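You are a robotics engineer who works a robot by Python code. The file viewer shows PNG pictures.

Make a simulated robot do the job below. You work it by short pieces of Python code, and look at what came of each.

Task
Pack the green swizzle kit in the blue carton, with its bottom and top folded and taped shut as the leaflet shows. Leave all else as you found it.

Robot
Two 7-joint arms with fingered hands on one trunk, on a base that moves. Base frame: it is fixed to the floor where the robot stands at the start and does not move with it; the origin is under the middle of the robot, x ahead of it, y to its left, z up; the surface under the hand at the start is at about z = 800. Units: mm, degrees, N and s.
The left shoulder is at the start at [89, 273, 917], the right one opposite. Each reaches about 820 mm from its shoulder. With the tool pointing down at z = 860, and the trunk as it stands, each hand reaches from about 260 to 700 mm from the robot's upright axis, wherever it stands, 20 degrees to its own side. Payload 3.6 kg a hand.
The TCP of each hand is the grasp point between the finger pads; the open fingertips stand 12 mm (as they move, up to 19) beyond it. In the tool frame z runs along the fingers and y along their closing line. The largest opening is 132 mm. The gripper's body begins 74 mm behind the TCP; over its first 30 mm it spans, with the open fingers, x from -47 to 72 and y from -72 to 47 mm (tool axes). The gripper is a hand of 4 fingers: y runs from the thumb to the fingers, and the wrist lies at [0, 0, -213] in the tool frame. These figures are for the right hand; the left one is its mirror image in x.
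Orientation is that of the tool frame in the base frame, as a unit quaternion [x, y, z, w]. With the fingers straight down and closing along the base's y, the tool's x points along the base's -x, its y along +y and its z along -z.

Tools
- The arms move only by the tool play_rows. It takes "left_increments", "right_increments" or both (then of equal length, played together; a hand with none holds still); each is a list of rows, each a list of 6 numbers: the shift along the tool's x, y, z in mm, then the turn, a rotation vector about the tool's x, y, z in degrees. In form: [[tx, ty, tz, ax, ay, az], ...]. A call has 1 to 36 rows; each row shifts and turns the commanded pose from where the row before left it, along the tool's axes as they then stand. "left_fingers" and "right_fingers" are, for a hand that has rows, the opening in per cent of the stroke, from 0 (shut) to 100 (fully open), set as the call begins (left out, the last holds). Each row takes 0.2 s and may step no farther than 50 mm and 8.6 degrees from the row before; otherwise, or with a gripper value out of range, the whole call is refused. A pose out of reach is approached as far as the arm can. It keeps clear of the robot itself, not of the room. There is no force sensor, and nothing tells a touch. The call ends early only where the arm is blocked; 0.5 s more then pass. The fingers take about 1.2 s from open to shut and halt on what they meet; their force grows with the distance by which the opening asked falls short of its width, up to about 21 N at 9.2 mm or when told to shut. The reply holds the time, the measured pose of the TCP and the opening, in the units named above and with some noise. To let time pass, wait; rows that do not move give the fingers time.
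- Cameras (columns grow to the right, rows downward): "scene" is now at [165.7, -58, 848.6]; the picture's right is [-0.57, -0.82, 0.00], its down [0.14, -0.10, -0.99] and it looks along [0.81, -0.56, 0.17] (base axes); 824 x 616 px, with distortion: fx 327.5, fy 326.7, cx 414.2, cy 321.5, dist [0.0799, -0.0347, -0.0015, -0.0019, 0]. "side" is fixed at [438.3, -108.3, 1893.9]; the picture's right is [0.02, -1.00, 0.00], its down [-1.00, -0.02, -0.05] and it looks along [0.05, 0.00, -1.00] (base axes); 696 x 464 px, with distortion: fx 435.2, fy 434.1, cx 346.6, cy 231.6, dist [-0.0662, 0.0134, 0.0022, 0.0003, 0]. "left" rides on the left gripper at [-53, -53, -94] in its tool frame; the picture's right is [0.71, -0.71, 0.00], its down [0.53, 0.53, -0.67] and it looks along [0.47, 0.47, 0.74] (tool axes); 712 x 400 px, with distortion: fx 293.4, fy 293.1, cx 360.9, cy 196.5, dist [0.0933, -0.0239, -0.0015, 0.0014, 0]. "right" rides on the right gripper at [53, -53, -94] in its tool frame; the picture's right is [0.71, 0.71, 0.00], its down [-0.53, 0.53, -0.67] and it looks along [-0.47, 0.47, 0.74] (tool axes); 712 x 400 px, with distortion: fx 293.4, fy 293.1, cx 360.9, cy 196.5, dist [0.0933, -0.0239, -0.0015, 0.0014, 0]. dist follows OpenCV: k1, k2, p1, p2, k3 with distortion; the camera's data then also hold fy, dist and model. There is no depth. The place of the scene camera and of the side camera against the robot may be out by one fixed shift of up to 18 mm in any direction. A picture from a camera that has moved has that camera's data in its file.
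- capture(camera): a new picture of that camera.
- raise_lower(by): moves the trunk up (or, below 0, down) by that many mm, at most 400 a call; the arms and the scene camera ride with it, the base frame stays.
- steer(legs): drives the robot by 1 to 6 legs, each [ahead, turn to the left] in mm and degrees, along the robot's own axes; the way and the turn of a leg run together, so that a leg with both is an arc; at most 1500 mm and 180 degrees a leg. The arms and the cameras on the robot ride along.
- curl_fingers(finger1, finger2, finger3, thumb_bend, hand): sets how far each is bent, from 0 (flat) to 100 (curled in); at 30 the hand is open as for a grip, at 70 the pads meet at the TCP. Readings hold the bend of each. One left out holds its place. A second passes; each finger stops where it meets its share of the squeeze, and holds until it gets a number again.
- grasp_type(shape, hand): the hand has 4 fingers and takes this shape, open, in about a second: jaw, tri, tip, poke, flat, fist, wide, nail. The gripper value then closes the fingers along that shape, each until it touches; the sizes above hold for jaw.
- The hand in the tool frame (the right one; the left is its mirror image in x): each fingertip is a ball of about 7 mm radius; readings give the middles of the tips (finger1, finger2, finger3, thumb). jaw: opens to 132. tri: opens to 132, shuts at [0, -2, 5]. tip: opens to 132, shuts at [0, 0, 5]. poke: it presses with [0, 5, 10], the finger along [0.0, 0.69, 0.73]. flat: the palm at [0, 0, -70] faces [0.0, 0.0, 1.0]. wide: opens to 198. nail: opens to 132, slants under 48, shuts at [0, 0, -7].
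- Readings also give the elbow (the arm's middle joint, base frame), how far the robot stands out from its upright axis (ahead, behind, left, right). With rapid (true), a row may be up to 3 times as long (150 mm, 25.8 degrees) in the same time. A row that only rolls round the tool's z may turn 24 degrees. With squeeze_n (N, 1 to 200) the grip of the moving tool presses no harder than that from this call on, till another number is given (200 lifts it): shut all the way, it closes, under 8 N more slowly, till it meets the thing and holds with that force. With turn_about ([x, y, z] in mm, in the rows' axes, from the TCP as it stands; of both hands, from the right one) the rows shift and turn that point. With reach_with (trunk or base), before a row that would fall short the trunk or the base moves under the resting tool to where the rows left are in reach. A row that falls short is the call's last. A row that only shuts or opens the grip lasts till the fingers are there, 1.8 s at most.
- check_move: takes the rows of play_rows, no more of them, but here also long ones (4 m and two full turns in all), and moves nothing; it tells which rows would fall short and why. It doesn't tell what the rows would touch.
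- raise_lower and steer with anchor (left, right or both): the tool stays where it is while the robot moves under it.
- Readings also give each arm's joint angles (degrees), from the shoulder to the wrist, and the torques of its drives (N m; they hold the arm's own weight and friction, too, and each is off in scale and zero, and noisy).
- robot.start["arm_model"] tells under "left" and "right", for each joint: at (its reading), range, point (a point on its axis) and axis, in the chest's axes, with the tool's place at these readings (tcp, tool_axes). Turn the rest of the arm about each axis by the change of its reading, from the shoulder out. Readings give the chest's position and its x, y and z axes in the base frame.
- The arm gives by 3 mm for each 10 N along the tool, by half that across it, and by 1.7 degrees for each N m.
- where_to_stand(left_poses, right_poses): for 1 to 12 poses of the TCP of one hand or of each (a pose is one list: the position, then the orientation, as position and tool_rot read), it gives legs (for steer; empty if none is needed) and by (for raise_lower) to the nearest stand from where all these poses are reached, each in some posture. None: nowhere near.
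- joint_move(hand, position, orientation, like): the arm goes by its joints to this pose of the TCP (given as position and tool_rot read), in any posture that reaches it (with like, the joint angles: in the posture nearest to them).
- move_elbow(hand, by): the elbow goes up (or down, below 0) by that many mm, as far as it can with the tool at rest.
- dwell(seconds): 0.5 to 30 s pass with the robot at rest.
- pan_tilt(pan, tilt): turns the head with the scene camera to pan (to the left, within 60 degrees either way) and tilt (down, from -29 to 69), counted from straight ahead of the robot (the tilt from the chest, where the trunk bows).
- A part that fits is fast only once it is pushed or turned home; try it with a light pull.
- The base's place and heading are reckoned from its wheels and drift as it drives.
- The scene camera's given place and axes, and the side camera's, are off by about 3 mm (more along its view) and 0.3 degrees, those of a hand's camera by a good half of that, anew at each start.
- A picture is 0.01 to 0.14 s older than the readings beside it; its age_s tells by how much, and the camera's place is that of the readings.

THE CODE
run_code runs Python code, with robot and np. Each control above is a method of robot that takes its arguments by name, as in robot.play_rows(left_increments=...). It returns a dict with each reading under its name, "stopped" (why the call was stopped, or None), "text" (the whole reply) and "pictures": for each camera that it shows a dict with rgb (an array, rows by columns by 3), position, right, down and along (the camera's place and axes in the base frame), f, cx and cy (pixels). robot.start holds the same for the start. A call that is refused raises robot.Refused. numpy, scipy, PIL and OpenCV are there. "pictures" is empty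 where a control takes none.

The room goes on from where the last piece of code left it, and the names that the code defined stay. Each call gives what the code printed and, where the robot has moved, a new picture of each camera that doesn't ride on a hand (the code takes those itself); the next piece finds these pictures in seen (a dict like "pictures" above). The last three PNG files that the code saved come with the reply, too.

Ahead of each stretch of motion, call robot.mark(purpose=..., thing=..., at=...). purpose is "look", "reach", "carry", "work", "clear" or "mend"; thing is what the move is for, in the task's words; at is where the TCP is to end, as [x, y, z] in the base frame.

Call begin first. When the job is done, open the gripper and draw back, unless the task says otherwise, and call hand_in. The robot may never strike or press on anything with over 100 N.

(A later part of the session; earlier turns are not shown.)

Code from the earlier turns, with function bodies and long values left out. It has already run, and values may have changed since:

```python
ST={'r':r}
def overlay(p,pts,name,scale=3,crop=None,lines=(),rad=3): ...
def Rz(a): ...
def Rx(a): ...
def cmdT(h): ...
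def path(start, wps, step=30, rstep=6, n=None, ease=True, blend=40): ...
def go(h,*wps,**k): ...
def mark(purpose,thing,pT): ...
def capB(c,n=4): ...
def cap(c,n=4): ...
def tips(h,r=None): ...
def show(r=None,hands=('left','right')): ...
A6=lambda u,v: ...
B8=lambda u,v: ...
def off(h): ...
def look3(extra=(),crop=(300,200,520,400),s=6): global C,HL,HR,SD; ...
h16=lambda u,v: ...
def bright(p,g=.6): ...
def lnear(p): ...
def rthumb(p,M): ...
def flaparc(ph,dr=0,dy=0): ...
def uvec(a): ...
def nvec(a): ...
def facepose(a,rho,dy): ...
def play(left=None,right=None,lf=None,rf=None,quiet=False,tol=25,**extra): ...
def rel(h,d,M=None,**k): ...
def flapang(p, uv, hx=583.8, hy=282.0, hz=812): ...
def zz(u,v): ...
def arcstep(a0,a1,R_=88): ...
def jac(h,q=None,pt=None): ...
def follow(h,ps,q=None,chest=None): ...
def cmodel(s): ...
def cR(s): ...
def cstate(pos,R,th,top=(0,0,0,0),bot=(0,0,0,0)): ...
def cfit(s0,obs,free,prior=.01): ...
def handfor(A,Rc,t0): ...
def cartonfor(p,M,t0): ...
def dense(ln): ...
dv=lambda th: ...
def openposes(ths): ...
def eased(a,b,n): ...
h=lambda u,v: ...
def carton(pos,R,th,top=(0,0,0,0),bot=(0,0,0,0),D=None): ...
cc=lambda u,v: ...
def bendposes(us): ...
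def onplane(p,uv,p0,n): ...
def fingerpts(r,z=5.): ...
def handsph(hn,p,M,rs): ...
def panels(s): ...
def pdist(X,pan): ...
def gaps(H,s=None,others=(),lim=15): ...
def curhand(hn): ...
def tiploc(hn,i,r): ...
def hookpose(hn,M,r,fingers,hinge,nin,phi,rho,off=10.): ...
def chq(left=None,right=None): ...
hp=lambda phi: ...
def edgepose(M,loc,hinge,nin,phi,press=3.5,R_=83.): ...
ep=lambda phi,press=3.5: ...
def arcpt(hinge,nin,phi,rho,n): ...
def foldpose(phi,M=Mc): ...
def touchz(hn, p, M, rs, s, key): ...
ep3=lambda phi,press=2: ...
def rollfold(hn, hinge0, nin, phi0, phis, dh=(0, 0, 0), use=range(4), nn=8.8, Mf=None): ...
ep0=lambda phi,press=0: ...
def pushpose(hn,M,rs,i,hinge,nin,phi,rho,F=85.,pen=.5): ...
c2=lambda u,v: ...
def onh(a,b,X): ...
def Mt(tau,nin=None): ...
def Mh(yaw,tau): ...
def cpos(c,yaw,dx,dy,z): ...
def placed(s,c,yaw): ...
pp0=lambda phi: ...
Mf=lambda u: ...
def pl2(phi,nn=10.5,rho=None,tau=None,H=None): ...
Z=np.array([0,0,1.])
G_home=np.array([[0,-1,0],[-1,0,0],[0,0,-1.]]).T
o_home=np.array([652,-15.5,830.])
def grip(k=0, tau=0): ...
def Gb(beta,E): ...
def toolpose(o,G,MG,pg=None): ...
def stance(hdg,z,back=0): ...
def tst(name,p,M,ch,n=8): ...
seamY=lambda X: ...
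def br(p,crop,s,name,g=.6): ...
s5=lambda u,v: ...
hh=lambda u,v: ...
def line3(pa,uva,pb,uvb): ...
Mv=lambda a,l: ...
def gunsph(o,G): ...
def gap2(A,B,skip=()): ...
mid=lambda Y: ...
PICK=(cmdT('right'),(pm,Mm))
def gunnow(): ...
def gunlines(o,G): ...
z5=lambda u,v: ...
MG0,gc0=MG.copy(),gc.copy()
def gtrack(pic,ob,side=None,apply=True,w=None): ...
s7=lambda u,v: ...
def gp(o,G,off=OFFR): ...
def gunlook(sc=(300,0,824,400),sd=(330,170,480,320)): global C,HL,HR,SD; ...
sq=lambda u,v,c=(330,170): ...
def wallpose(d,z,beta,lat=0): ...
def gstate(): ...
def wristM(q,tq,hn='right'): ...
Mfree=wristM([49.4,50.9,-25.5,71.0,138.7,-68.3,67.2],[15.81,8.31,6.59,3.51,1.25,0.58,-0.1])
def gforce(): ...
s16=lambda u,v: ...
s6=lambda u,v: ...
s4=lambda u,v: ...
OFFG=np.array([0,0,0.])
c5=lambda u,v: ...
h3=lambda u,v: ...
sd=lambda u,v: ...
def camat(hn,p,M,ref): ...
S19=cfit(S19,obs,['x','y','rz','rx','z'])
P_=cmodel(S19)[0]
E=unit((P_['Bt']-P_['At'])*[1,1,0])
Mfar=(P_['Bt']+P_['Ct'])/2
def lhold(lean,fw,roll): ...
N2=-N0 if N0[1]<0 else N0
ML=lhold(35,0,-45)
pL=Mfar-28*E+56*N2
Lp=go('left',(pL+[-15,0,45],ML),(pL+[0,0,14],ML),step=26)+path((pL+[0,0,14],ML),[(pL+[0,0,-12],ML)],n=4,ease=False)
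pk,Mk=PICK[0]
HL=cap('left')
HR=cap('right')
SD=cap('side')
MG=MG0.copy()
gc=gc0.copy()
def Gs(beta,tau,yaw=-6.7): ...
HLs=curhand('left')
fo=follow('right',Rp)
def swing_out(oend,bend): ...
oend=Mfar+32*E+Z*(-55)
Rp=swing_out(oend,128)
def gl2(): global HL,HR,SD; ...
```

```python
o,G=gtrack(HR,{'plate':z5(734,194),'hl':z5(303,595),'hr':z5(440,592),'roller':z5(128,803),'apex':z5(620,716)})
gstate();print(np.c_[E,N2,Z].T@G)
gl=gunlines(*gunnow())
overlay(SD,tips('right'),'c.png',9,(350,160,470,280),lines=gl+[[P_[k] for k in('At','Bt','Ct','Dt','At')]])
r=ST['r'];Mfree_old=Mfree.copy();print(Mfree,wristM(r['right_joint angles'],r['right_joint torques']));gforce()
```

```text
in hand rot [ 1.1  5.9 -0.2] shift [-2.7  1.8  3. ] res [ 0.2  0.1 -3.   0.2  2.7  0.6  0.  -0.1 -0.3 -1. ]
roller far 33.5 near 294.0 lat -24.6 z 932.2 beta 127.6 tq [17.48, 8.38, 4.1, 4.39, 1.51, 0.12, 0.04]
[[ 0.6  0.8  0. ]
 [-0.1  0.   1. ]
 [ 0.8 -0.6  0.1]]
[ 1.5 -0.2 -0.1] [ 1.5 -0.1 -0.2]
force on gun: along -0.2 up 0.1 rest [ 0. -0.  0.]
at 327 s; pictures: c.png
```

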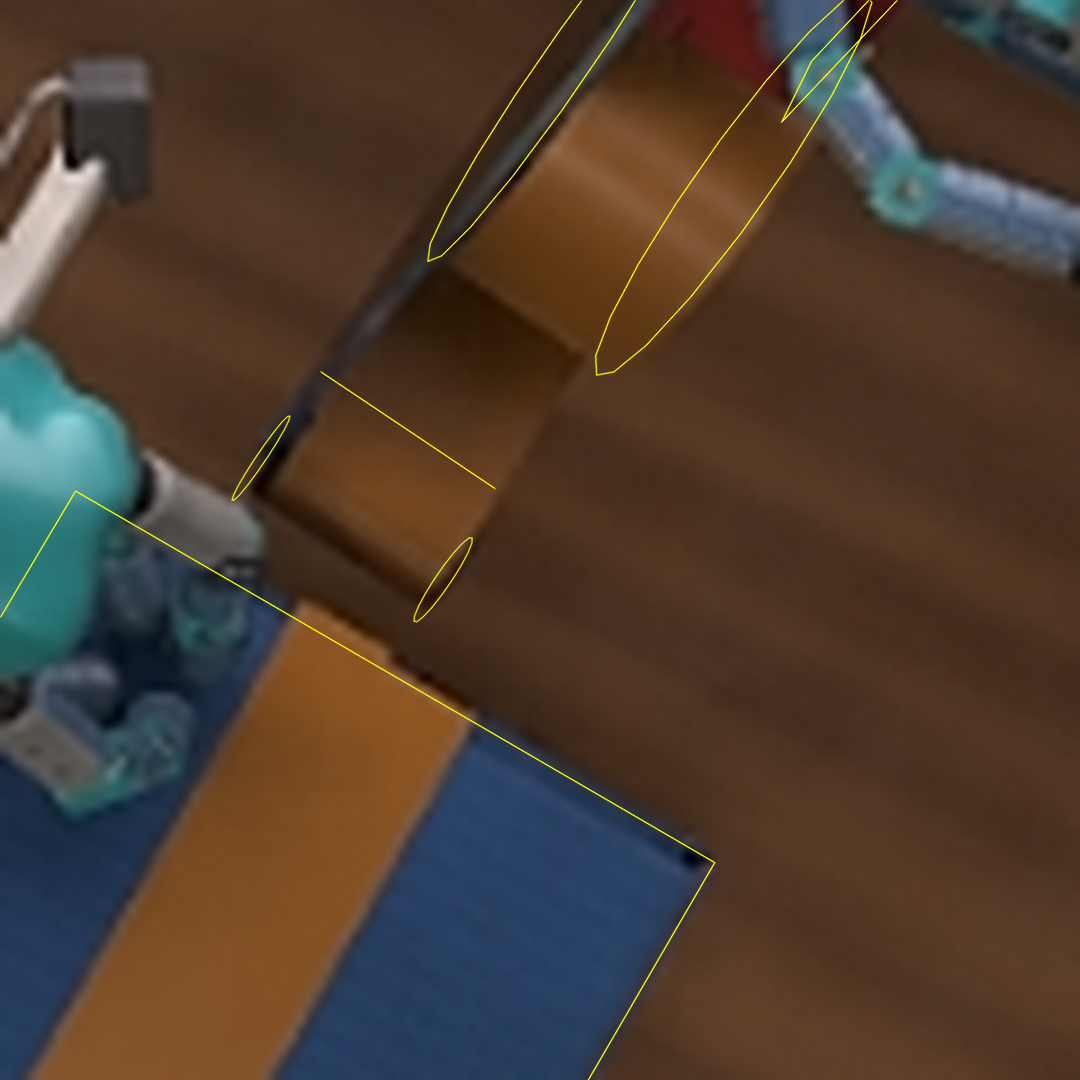

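```python
Rp=go('right',wallpose(18,936,128,-1),step=12,rstep=3)+path(wallpose(18,936,128,-1),[wallpose(-2,941,128,-1)],n=5,ease=False)
pl,Ml=cmdT('left');Lp=path((pl,Ml),[(pl+[0,0,-4],Ml)],n=3,ease=False)
print(len(Rp),chq(left=Lp,right=Rp))
mark('mend','tape',Rp[-1][0])
play(left=Lp,right=Rp)
gl2();gstate();gforce()
```

```text
9 every row is in reach
t 329.5 stopped None []
left T [ 492.    56.2 1006.4] x [-0.77, -0.49, 0.41] y [-0.63, 0.65, -0.42] z [-0.07, -0.58, -0.81] w 12.3 jaw [66.0, 66.0, 65.0, 66.0]
   err [-0.3 -0.7 16.1] [-0.8 -0.1 -0. ] q [85.1, 10.4, -71.0, 67.7, -79.3, 58.4, 11.6] elb [ 372.4  436.3 1188.7] leaf 113 tq [4.46, 2.32, -5.78, -1.16, -1.55, 1.81, 0.04]
right T [ 655.   -19.2 1107.5] x [0.97, -0.05, 0.25] y [0.25, -0.12, -0.96] z [0.08, 0.99, -0.1] w 30.6 jaw [61.0, 60.0, 64.0, 62.0]
   err [ 2.  -0.1  3.1] [-0.3 -1.9 -0.4] q [53.3, 45.3, -25.9, 51.4, 137.8, -79.8, 83.4] elb [ 349.  -242.3 1112.1] leaf 361 tq [14.63, 7.41, 4.3, 4.47, 1.75, -1.27, 1.01]
chest [  43.8  194.2 1206.4] heading 3.9
roller far 5.4 near 265.9 lat -1.9 z 939.5 beta 126.1 tq [14.63, 7.41, 4.3, 4.47, 1.75, -1.27, 1.01]
force on gun: along 6.8 up 0.8 rest [-0.  0. -0.]
at 330 s; pictures: scene, side, a.png, b.png, c.png
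```

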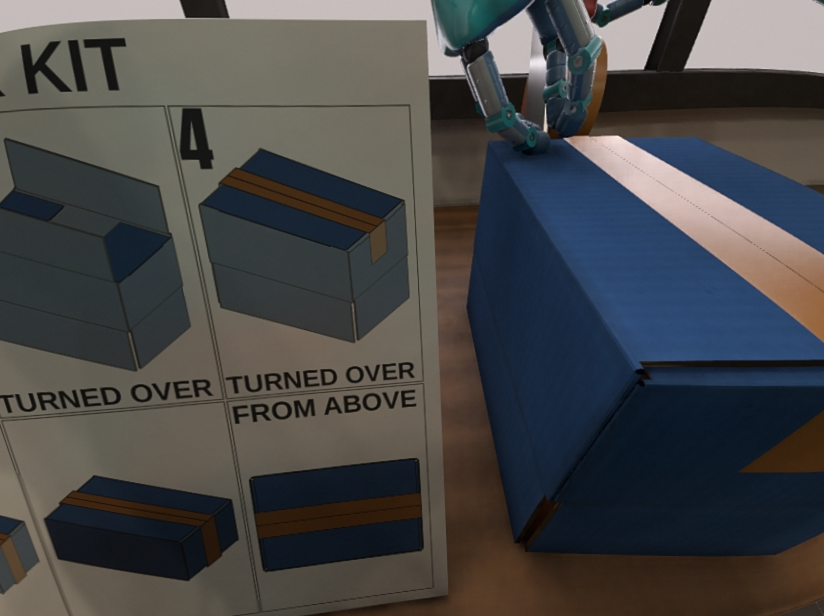

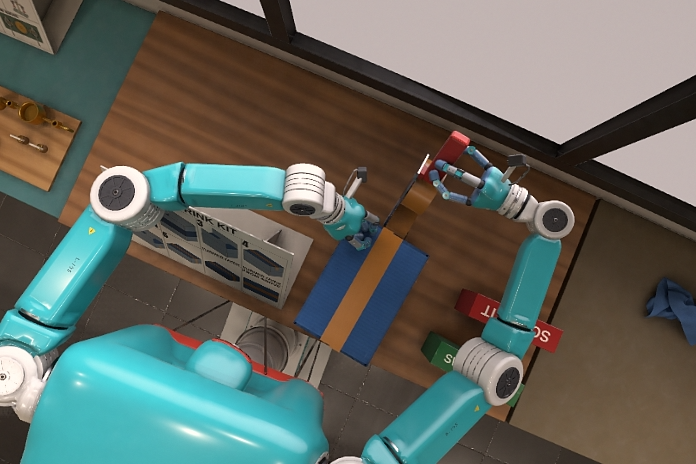

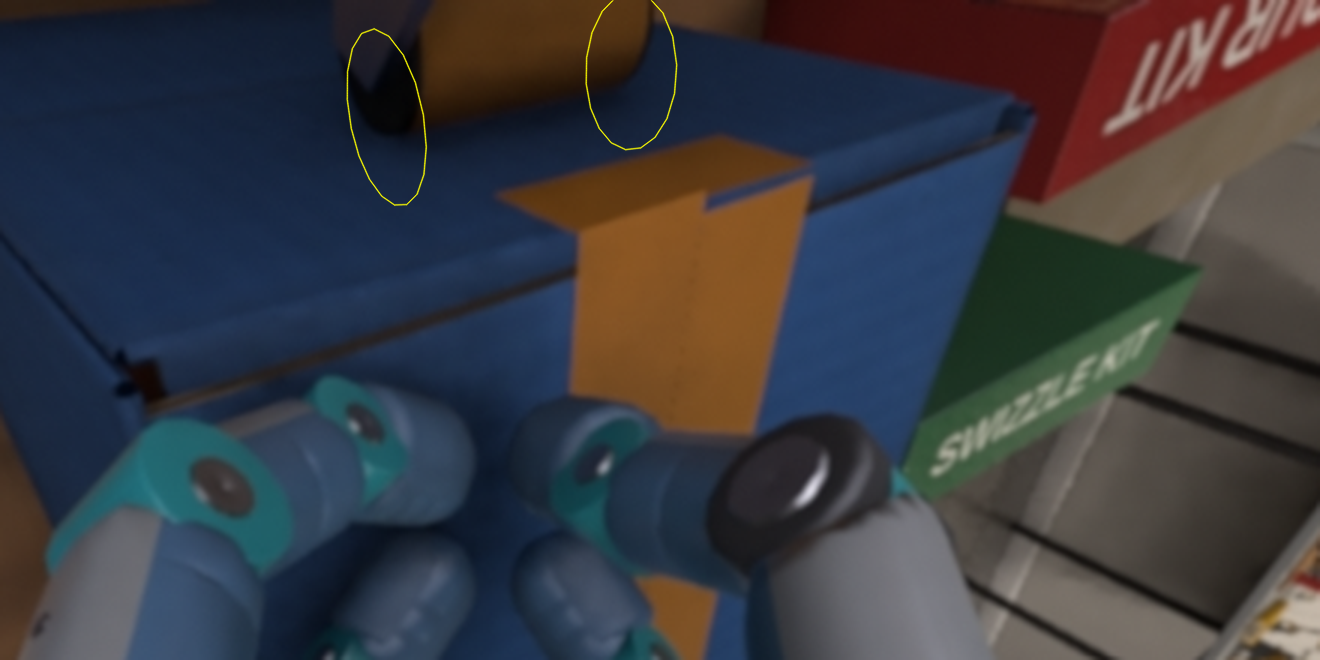

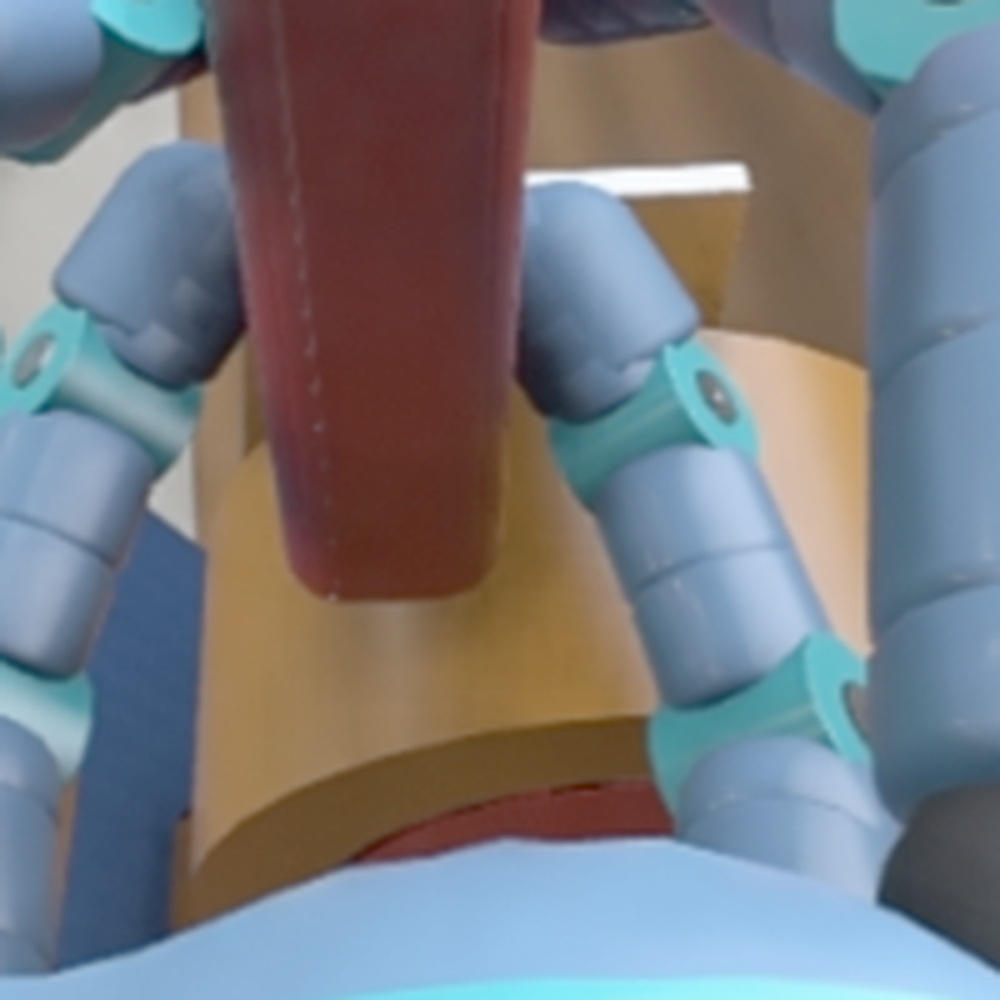

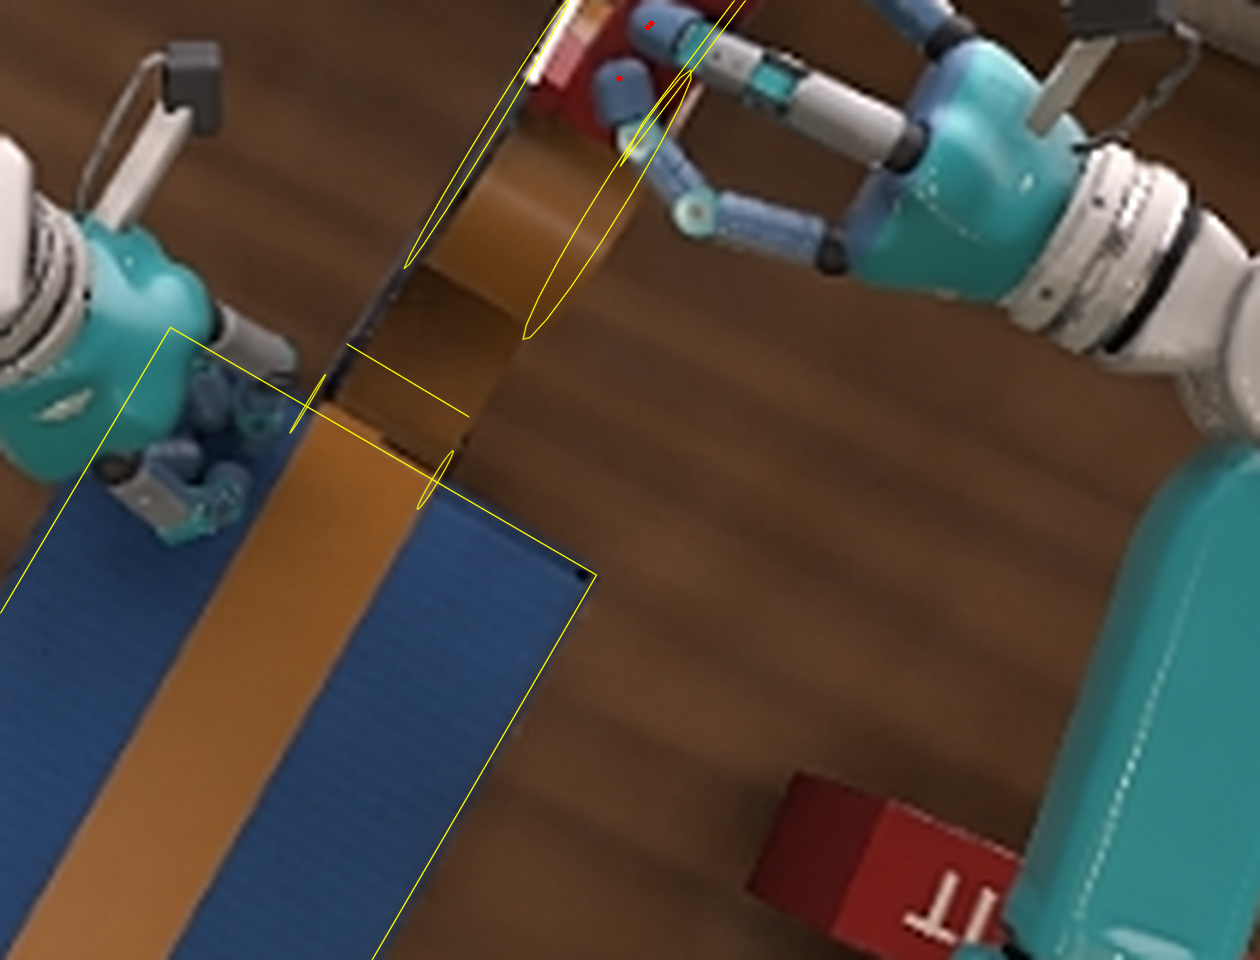

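```python
o,G=gtrack(HR,{'plate':z5(752,188),'hl':z5(325,599),'hr':z5(465,596),'roller':z5(172,826),'apex':z5(640,716)},apply=False)
print((o-Mfar)@np.c_[E,N2,Z])
mark('mend','tape',wallpose(-2,955,128,-1)[0])
play(right=go('right',wallpose(-2,955,128,-1),n=3,ease=False))
def gl3():
    global HL,HR,SD
    HL=cap('left');HR=cap('right');SD=cap('side')
    br(HL,(240,0,540,150),4,'a.png',.55);br(HR,(290,150,490,350),5,'b.png',.6)
gl3();gstate();gforce()
```

```text
in hand rot [ 0.8  5.  -2.5] shift [-2.6  3.5  1.6] res [ 0.2  0.2 -2.8  0.5  2.4  0.2  0.1 -0.1 -0.2 -0.9]
[ 13.6  -3.  -56. ]
t 330.6 stopped None []
right T [ 653.8  -20.2 1119.5] x [0.97, -0.05, 0.25] y [0.25, -0.12, -0.96] z [0.08, 0.99, -0.1] w 30.2 jaw [61.0, 60.0, 64.0, 62.0]
   err [ 0.8 -1.2  1.1] [-0.3 -1.9 -0.4] q [53.8, 46.1, -25.5, 52.5, 137.8, -79.6, 85.0] elb [ 350.5 -244.6 1115.1] leaf 363 tq [16.02, 7.64, 4.83, 4.41, 2.06, -0.95, 1.07]
chest [  43.6  194.3 1206.4] heading 3.9
roller far 4.5 near 264.9 lat -0.6 z 951.4 beta 126.1 tq [16.02, 7.64, 4.83, 4.41, 2.06, -0.95, 1.07]
force on gun: along 5.8 up -0.7 rest [-0.  0. -0.]
at 331 s; pictures: scene, side, a.png, b.png
```

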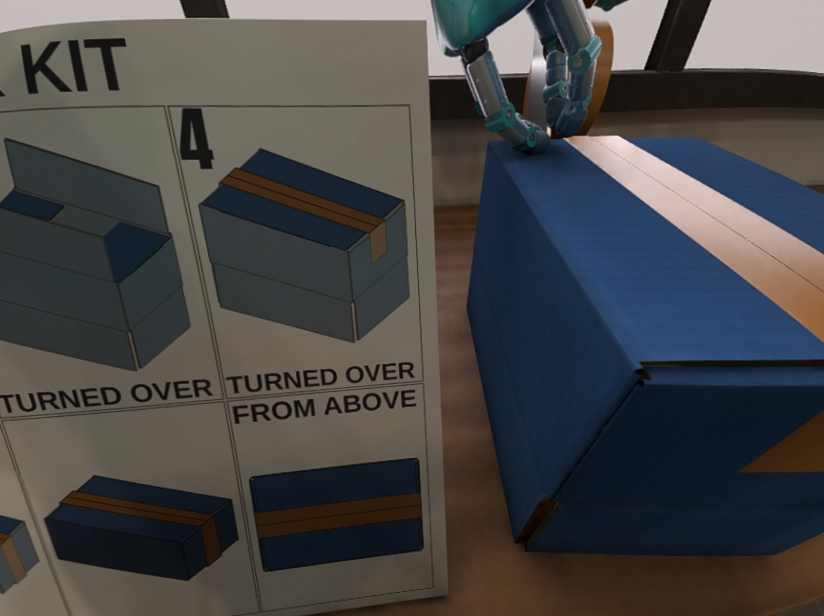

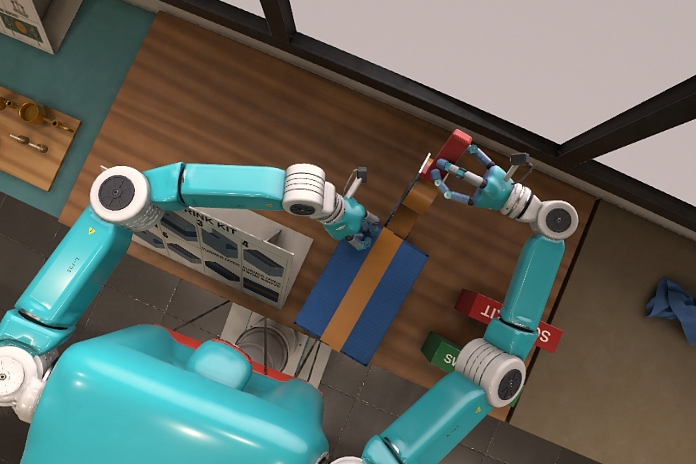

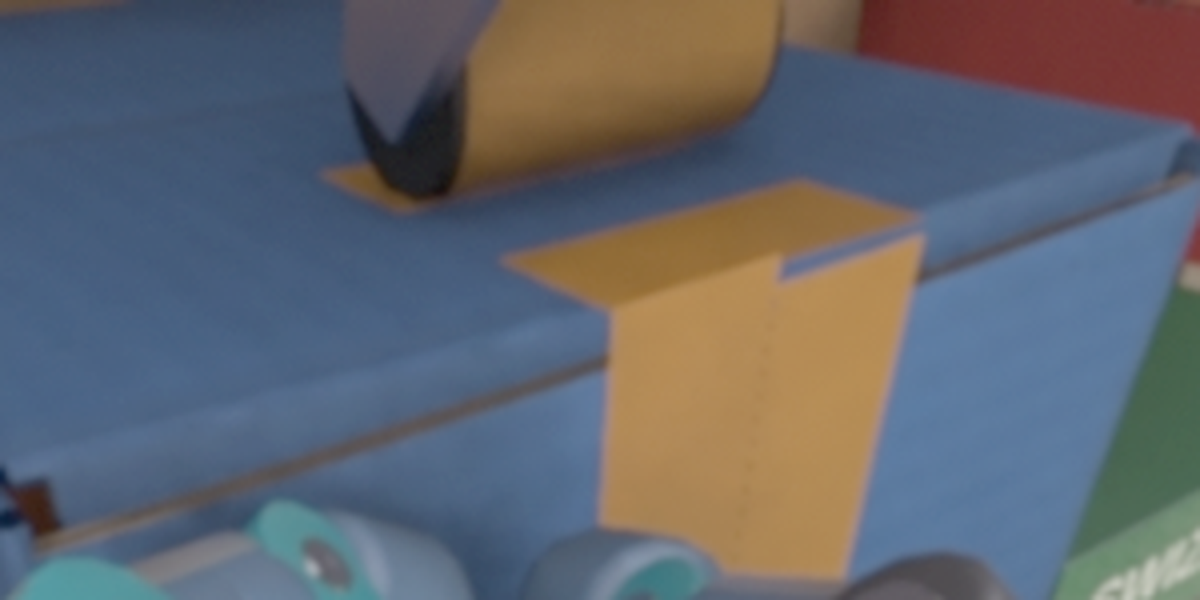

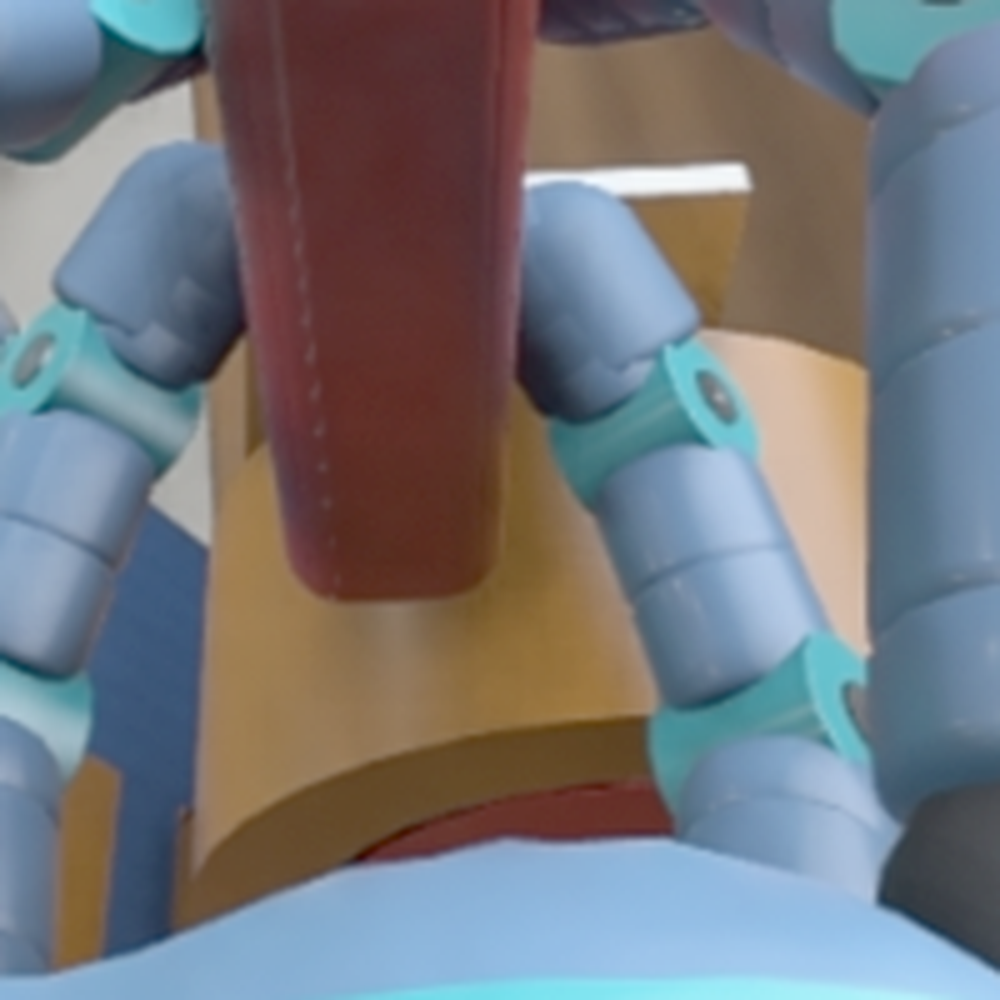

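```python
A=go('right',wallpose(-2,986,128,-1),n=5,ease=False)
B=path(A[-1],[wallpose(4,998,128,-1),wallpose(3,1006,129,-1),wallpose(-10,1006,131,-1),wallpose(-34,1001,134,-1)],step=9,ease=False,blend=4)
print(len(B),chq(right=A+B))
mark('mend','tape',B[-1][0])
play(right=A+B)
gl3();gstate();gforce()
C=cap('scene');br(C,(440,20,700,220),5,'c.png',.7)
```

```text
6 every row is in reach
t 333.3 stopped None []
right T [ 642.6  -19.3 1158.9] x [0.99, -0.06, 0.14] y [0.14, -0.09, -0.99] z [0.08, 0.99, -0.08] w 30.2 jaw [61.0, 60.0, 64.0, 62.0]
   err [ 5.2 -2.1 10.3] [ 0.6 -1.6 -0.9] q [53.4, 49.3, -24.0, 59.7, 139.5, -77.0, 96.7] elb [ 344.1 -259.4 1124.2] leaf 363 tq [6.55, 4.56, -1.36, 5.27, -0.54, -4.03, 0.81]
chest [  43.4  194.5 1206.5] heading 3.9
roller far -24.6 near 235.9 lat -4.2 z 1007.3 beta 132.5 tq [6.55, 4.56, -1.36, 5.27, -0.54, -4.03, 0.81]
force on gun: along 17.9 up 14.3 rest [ 0.1 -0.3  0.2]
at 333 s; pictures: scene, side, a.png, b.png, c.png
```

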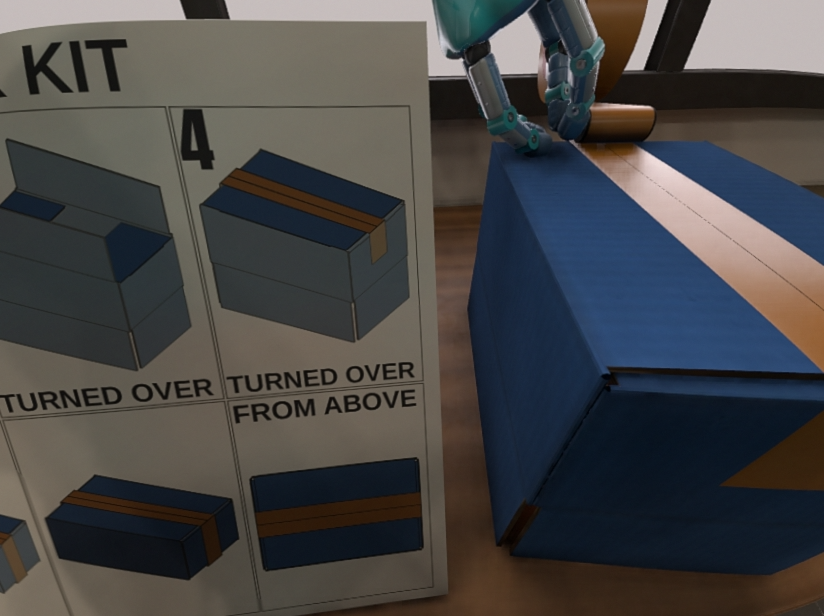

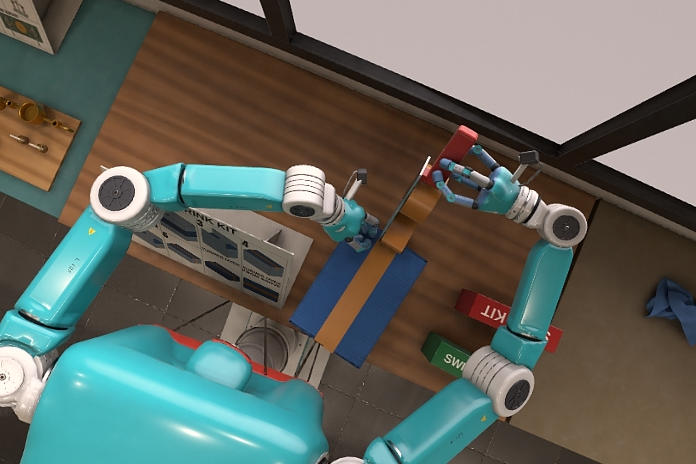

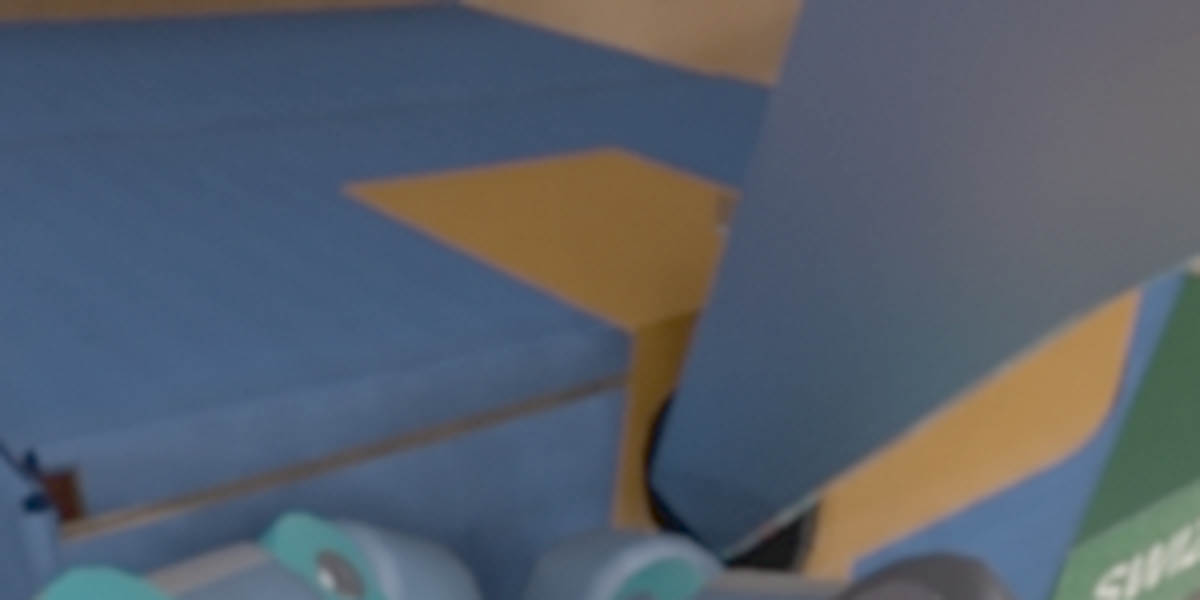

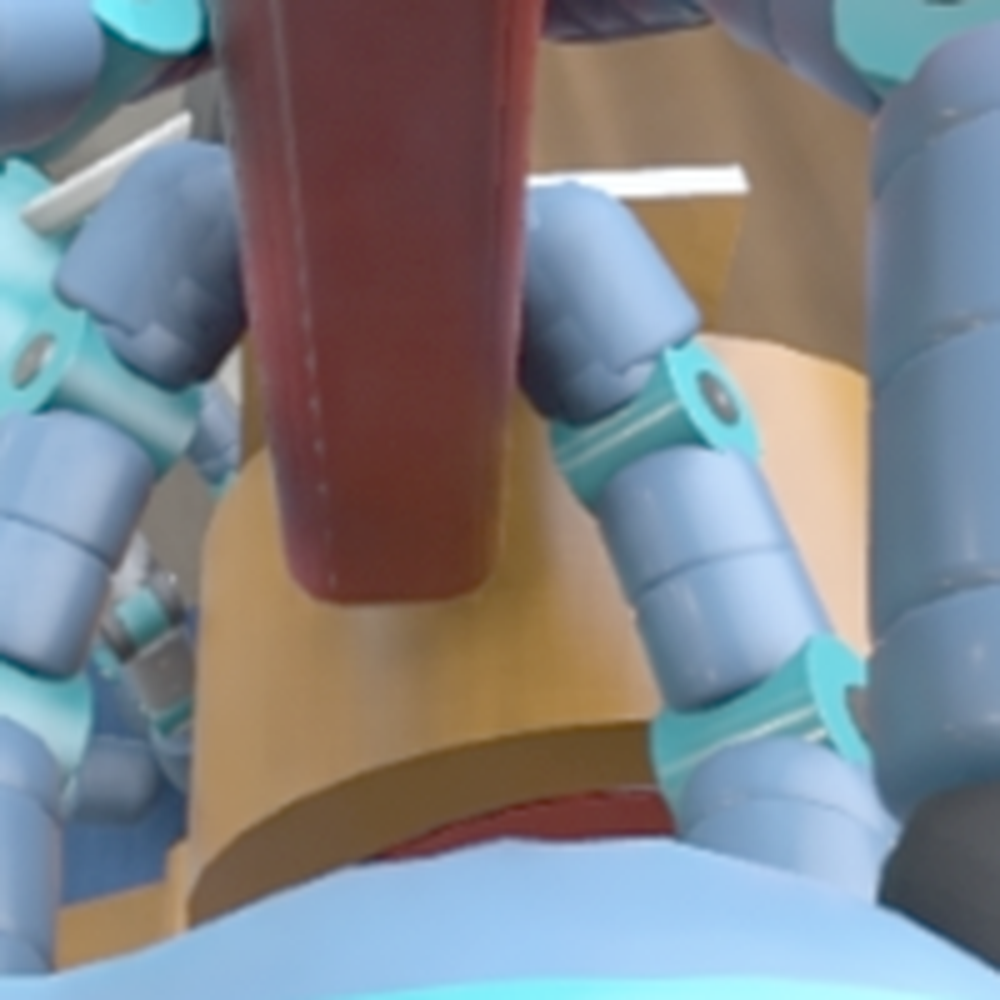

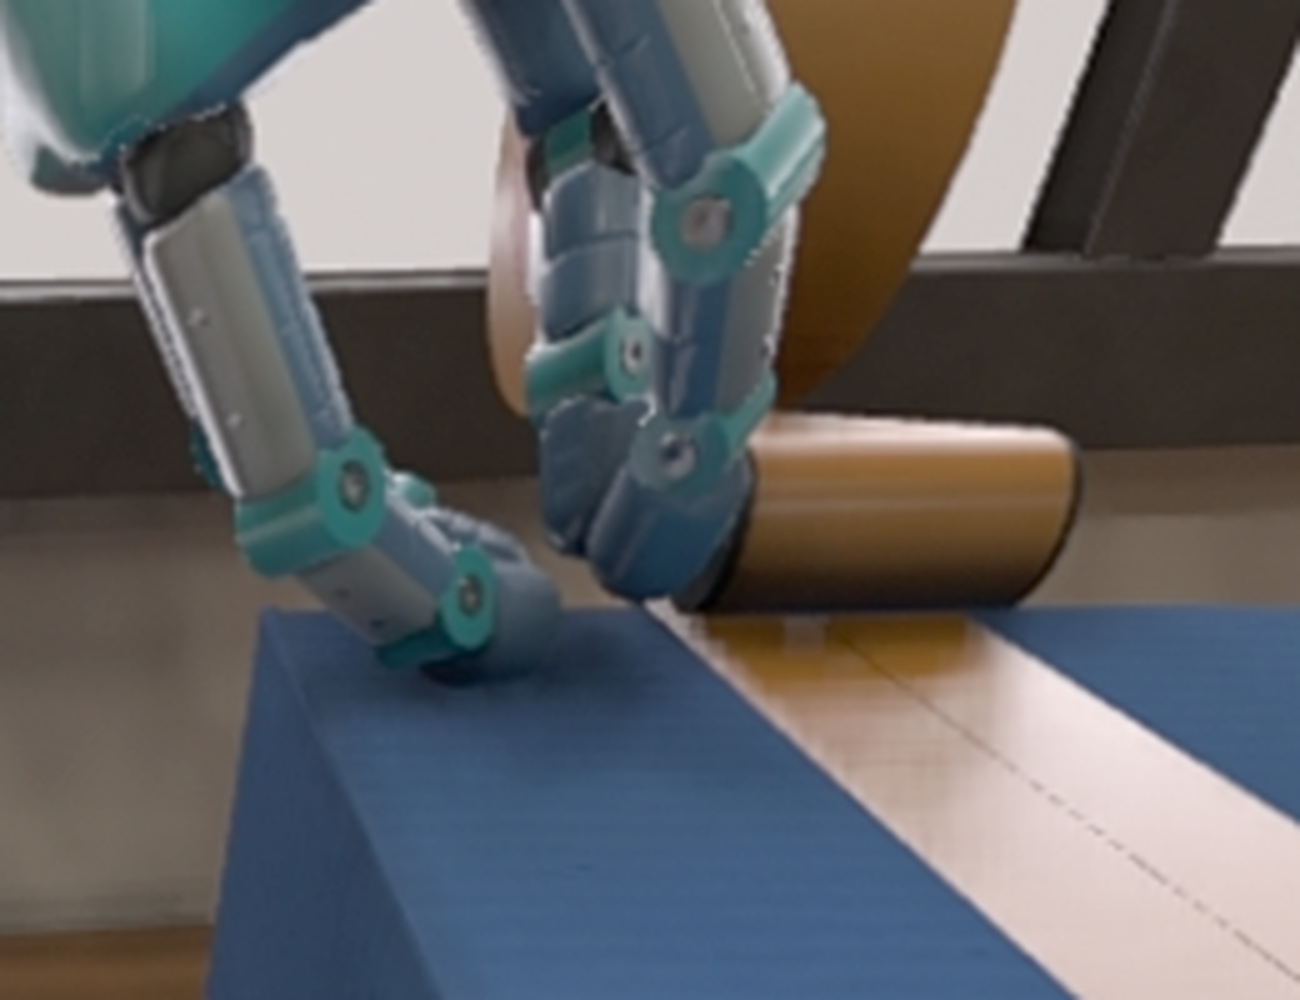

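```python
show()
HL=cap('left',8)
o,G=gtrack(HR,{'plate':z5(749,190),'hl':z5(322,602),'hr':z5(462,599),'roller':z5(168,853),'apex':z5(635,721)},apply=False)
print((o-Mfar)@np.c_[E,N2,Z], np.degrees(np.arctan2(G[2,0],-G[:,0]@E)))
overlay(HL,[],'a.png',4,(300,0,650,220),lines=gunlines(o,G))
br(HL,(380,20,460,110),12,'b.png',.5)
overlay(SD,tips('right'),'c.png',6,(280,160,500,380),lines=gunlines(o,G)+[[P_[k] for k in('At','Bt','Ct','Dt','At')]])
```

```text
t 333.3 stopped None []
left T [ 487.6   54.9 1003.8] x [-0.77, -0.48, 0.41] y [-0.63, 0.66, -0.41] z [-0.07, -0.58, -0.81] w 12.4 jaw [67.0, 67.0, 65.0, 66.0]
   err [-4.6 -2.  13.5] [-0.7  0.3 -0.3] q [85.0, 10.3, -71.1, 68.0, -79.1, 58.5, 11.8] elb [ 372.4  436.3 1188.7] leaf 110 tq [5.54, 4.19, -5.18, -4.74, -2.61, 1.36, -0.17]
right T [ 642.6  -19.3 1158.9] x [0.99, -0.06, 0.14] y [0.14, -0.09, -0.99] z [0.08, 0.99, -0.08] w 30.2 jaw [61.0, 60.0, 64.0, 62.0]
   err [ 5.2 -2.1 10.3] [ 0.6 -1.6 -0.9] q [53.4, 49.3, -24.0, 59.7, 139.5, -77.0, 96.7] elb [ 344.1 -259.4 1124.2] leaf 363 tq [6.55, 4.56, -1.36, 5.27, -0.54, -4.03, 0.81]
chest [  43.4  194.5 1206.5] heading 3.9
in hand rot [ 0.8  3.5 -2.6] shift [-0.3  2.2  2. ] res [ 0.1  0.6 -2.9  0.6  2.6  0.1  0.1 -0.1 -0.1 -1. ]
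[-16.3  -5.4  13.2] 130.10339318133478
at 333 s; pictures: a.png, b.png, c.png
```

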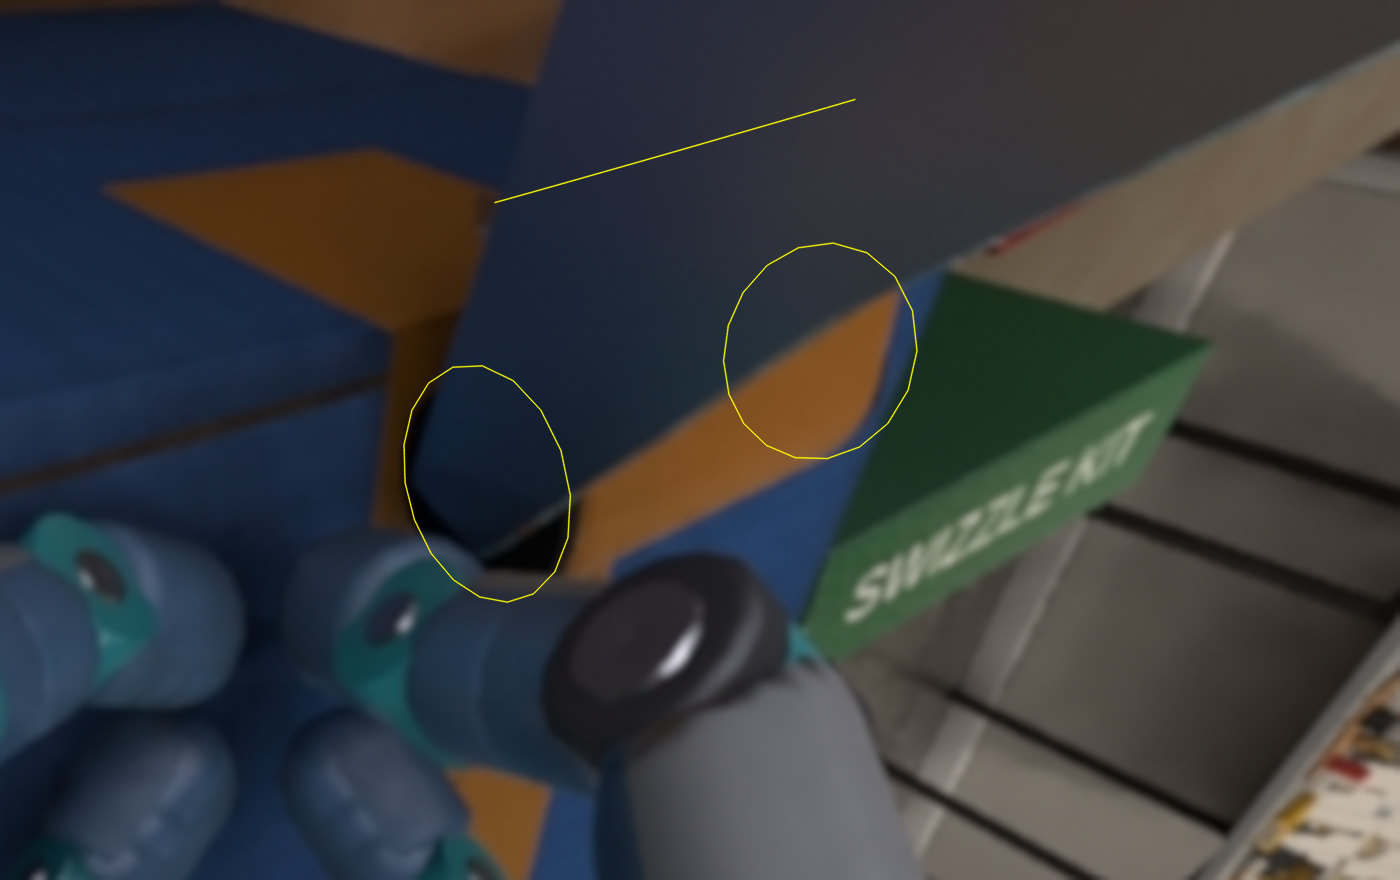

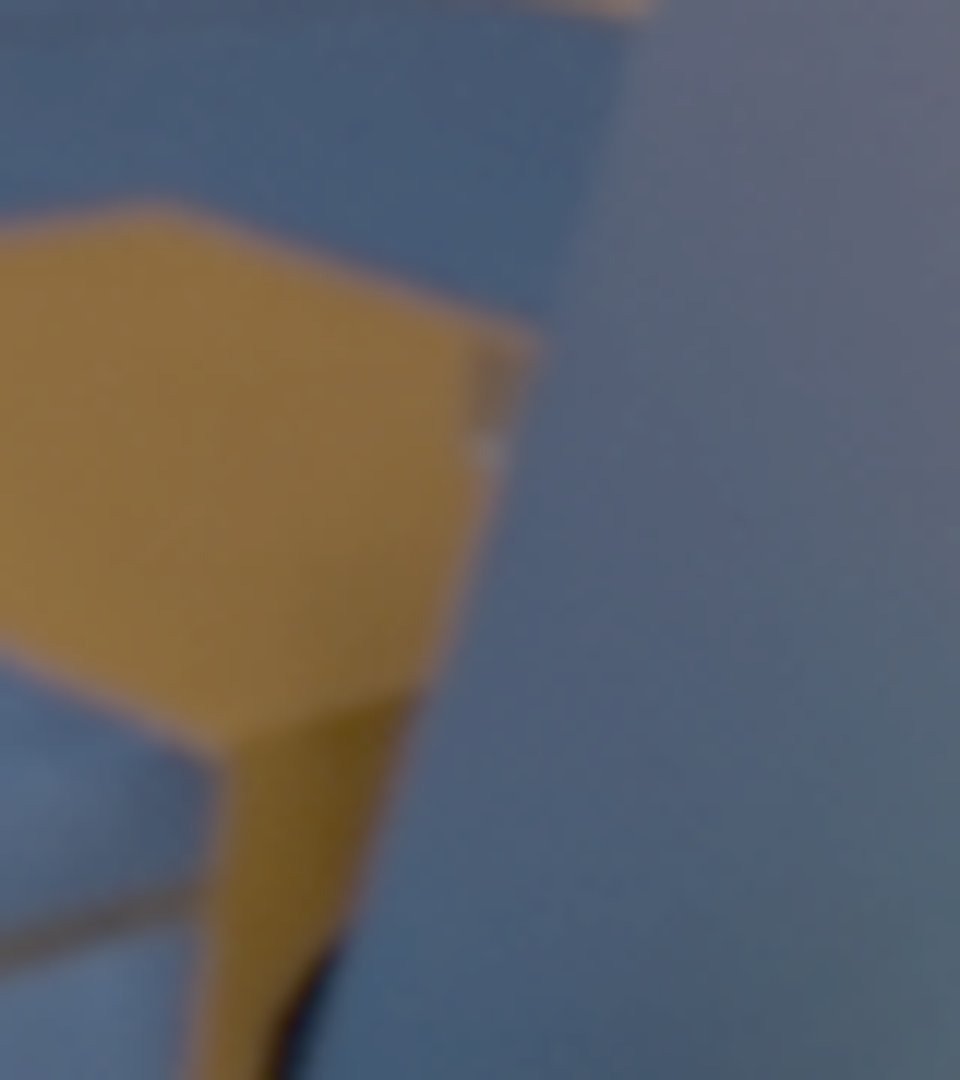

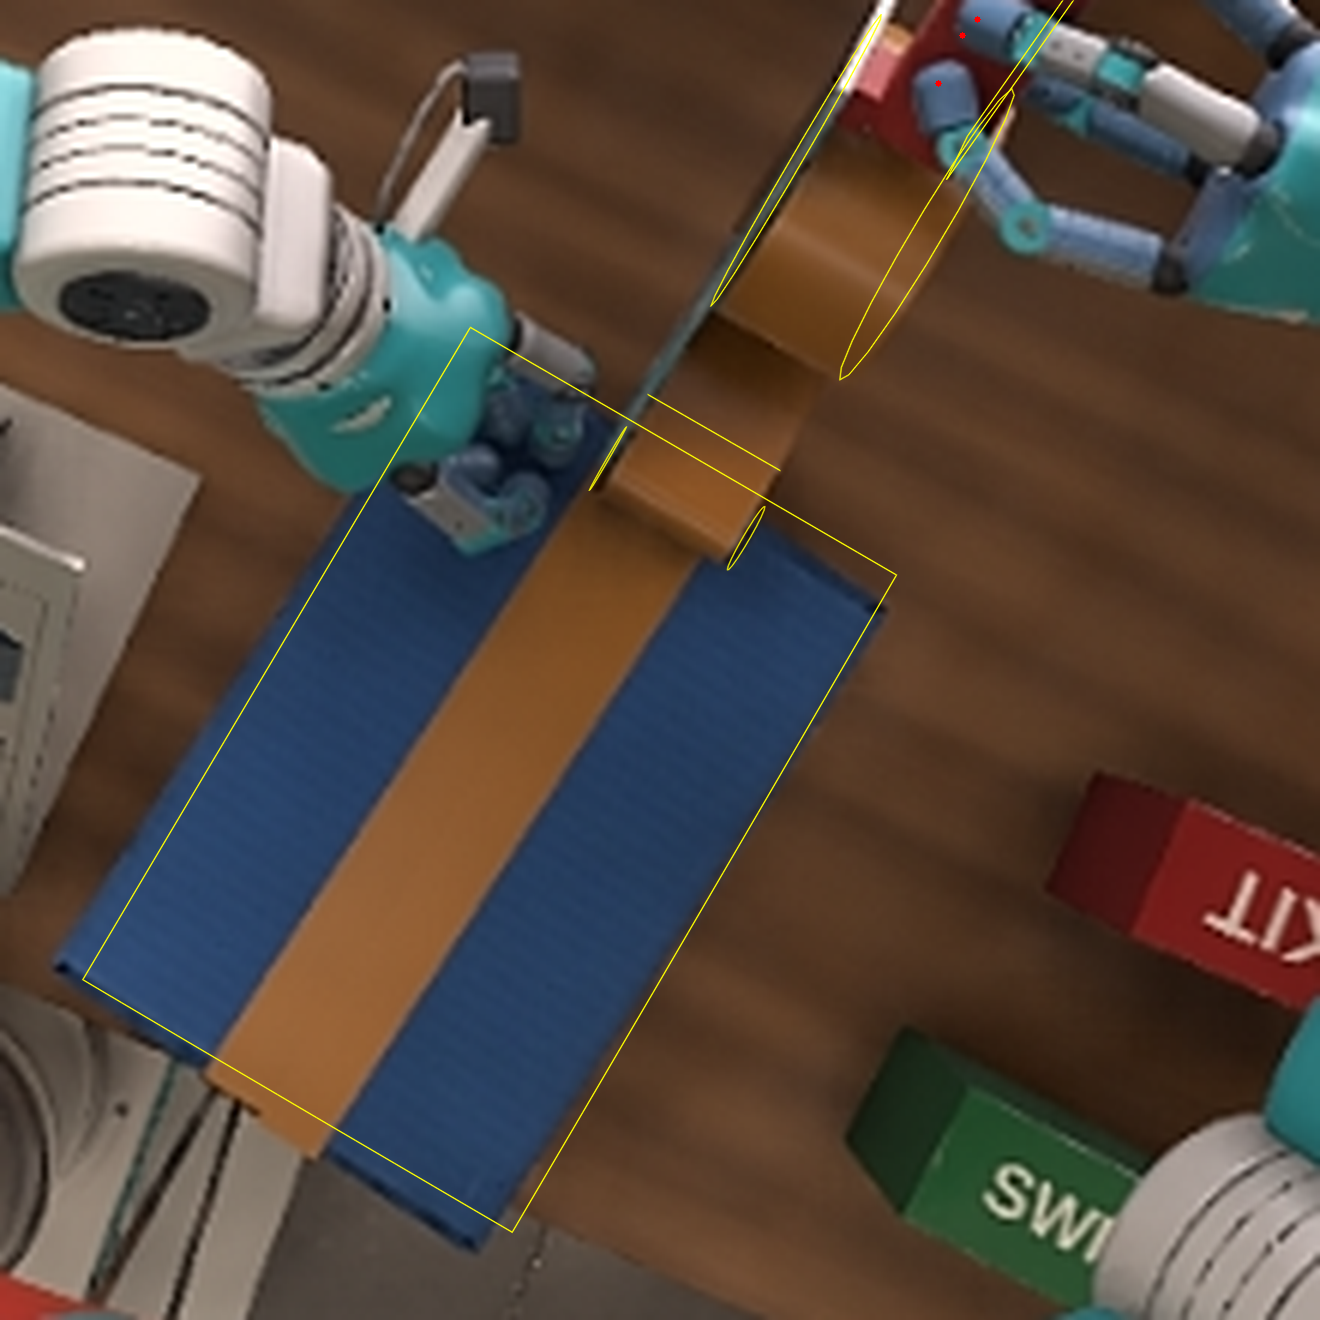

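```python
A=go('right',wallpose(-28,1016,134,-1),n=3,ease=False)
B=path(A[-1],[wallpose(-43,1014,142,-1),wallpose(-45,1010,150,-1)],n=4,ease=False,blend=4)
print(chq(right=A+B))
mark('mend','tape',B[-1][0])
play(right=A+B)
gl3();gstate();gforce()
C=cap('scene');br(C,(440,20,700,220),5,'c.png',.7)
```

```text
every row is in reach
t 335.8 stopped None []
right T [ 660.   -20.7 1108. ] x [0.99, -0.05, -0.16] y [-0.17, -0.07, -0.98] z [0.03, 1.0, -0.07] w 30.2 jaw [61.0, 60.0, 64.0, 62.0]
   err [-0.8 -0.7 -0. ] [-0.1  0.2  0. ] q [57.9, 42.9, -28.2, 41.3, 140.0, -85.9, 103.3] elb [ 367.5 -222.8 1121. ] leaf 369 tq [17.11, 7.55, 4.24, 3.29, 1.17, 0.0, -0.03]
chest [  43.3  193.1 1206.2] heading 3.9
roller far -46.0 near 214.5 lat -0.0 z 1010.6 beta 150.2 tq [17.11, 7.55, 4.24, 3.29, 1.17, 0.0, -0.03]
force on gun: along 1.0 up 1.3 rest [ 0.1 -0.1  0. ]
at 336 s; pictures: scene, side, a.png, b.png, c.png
```

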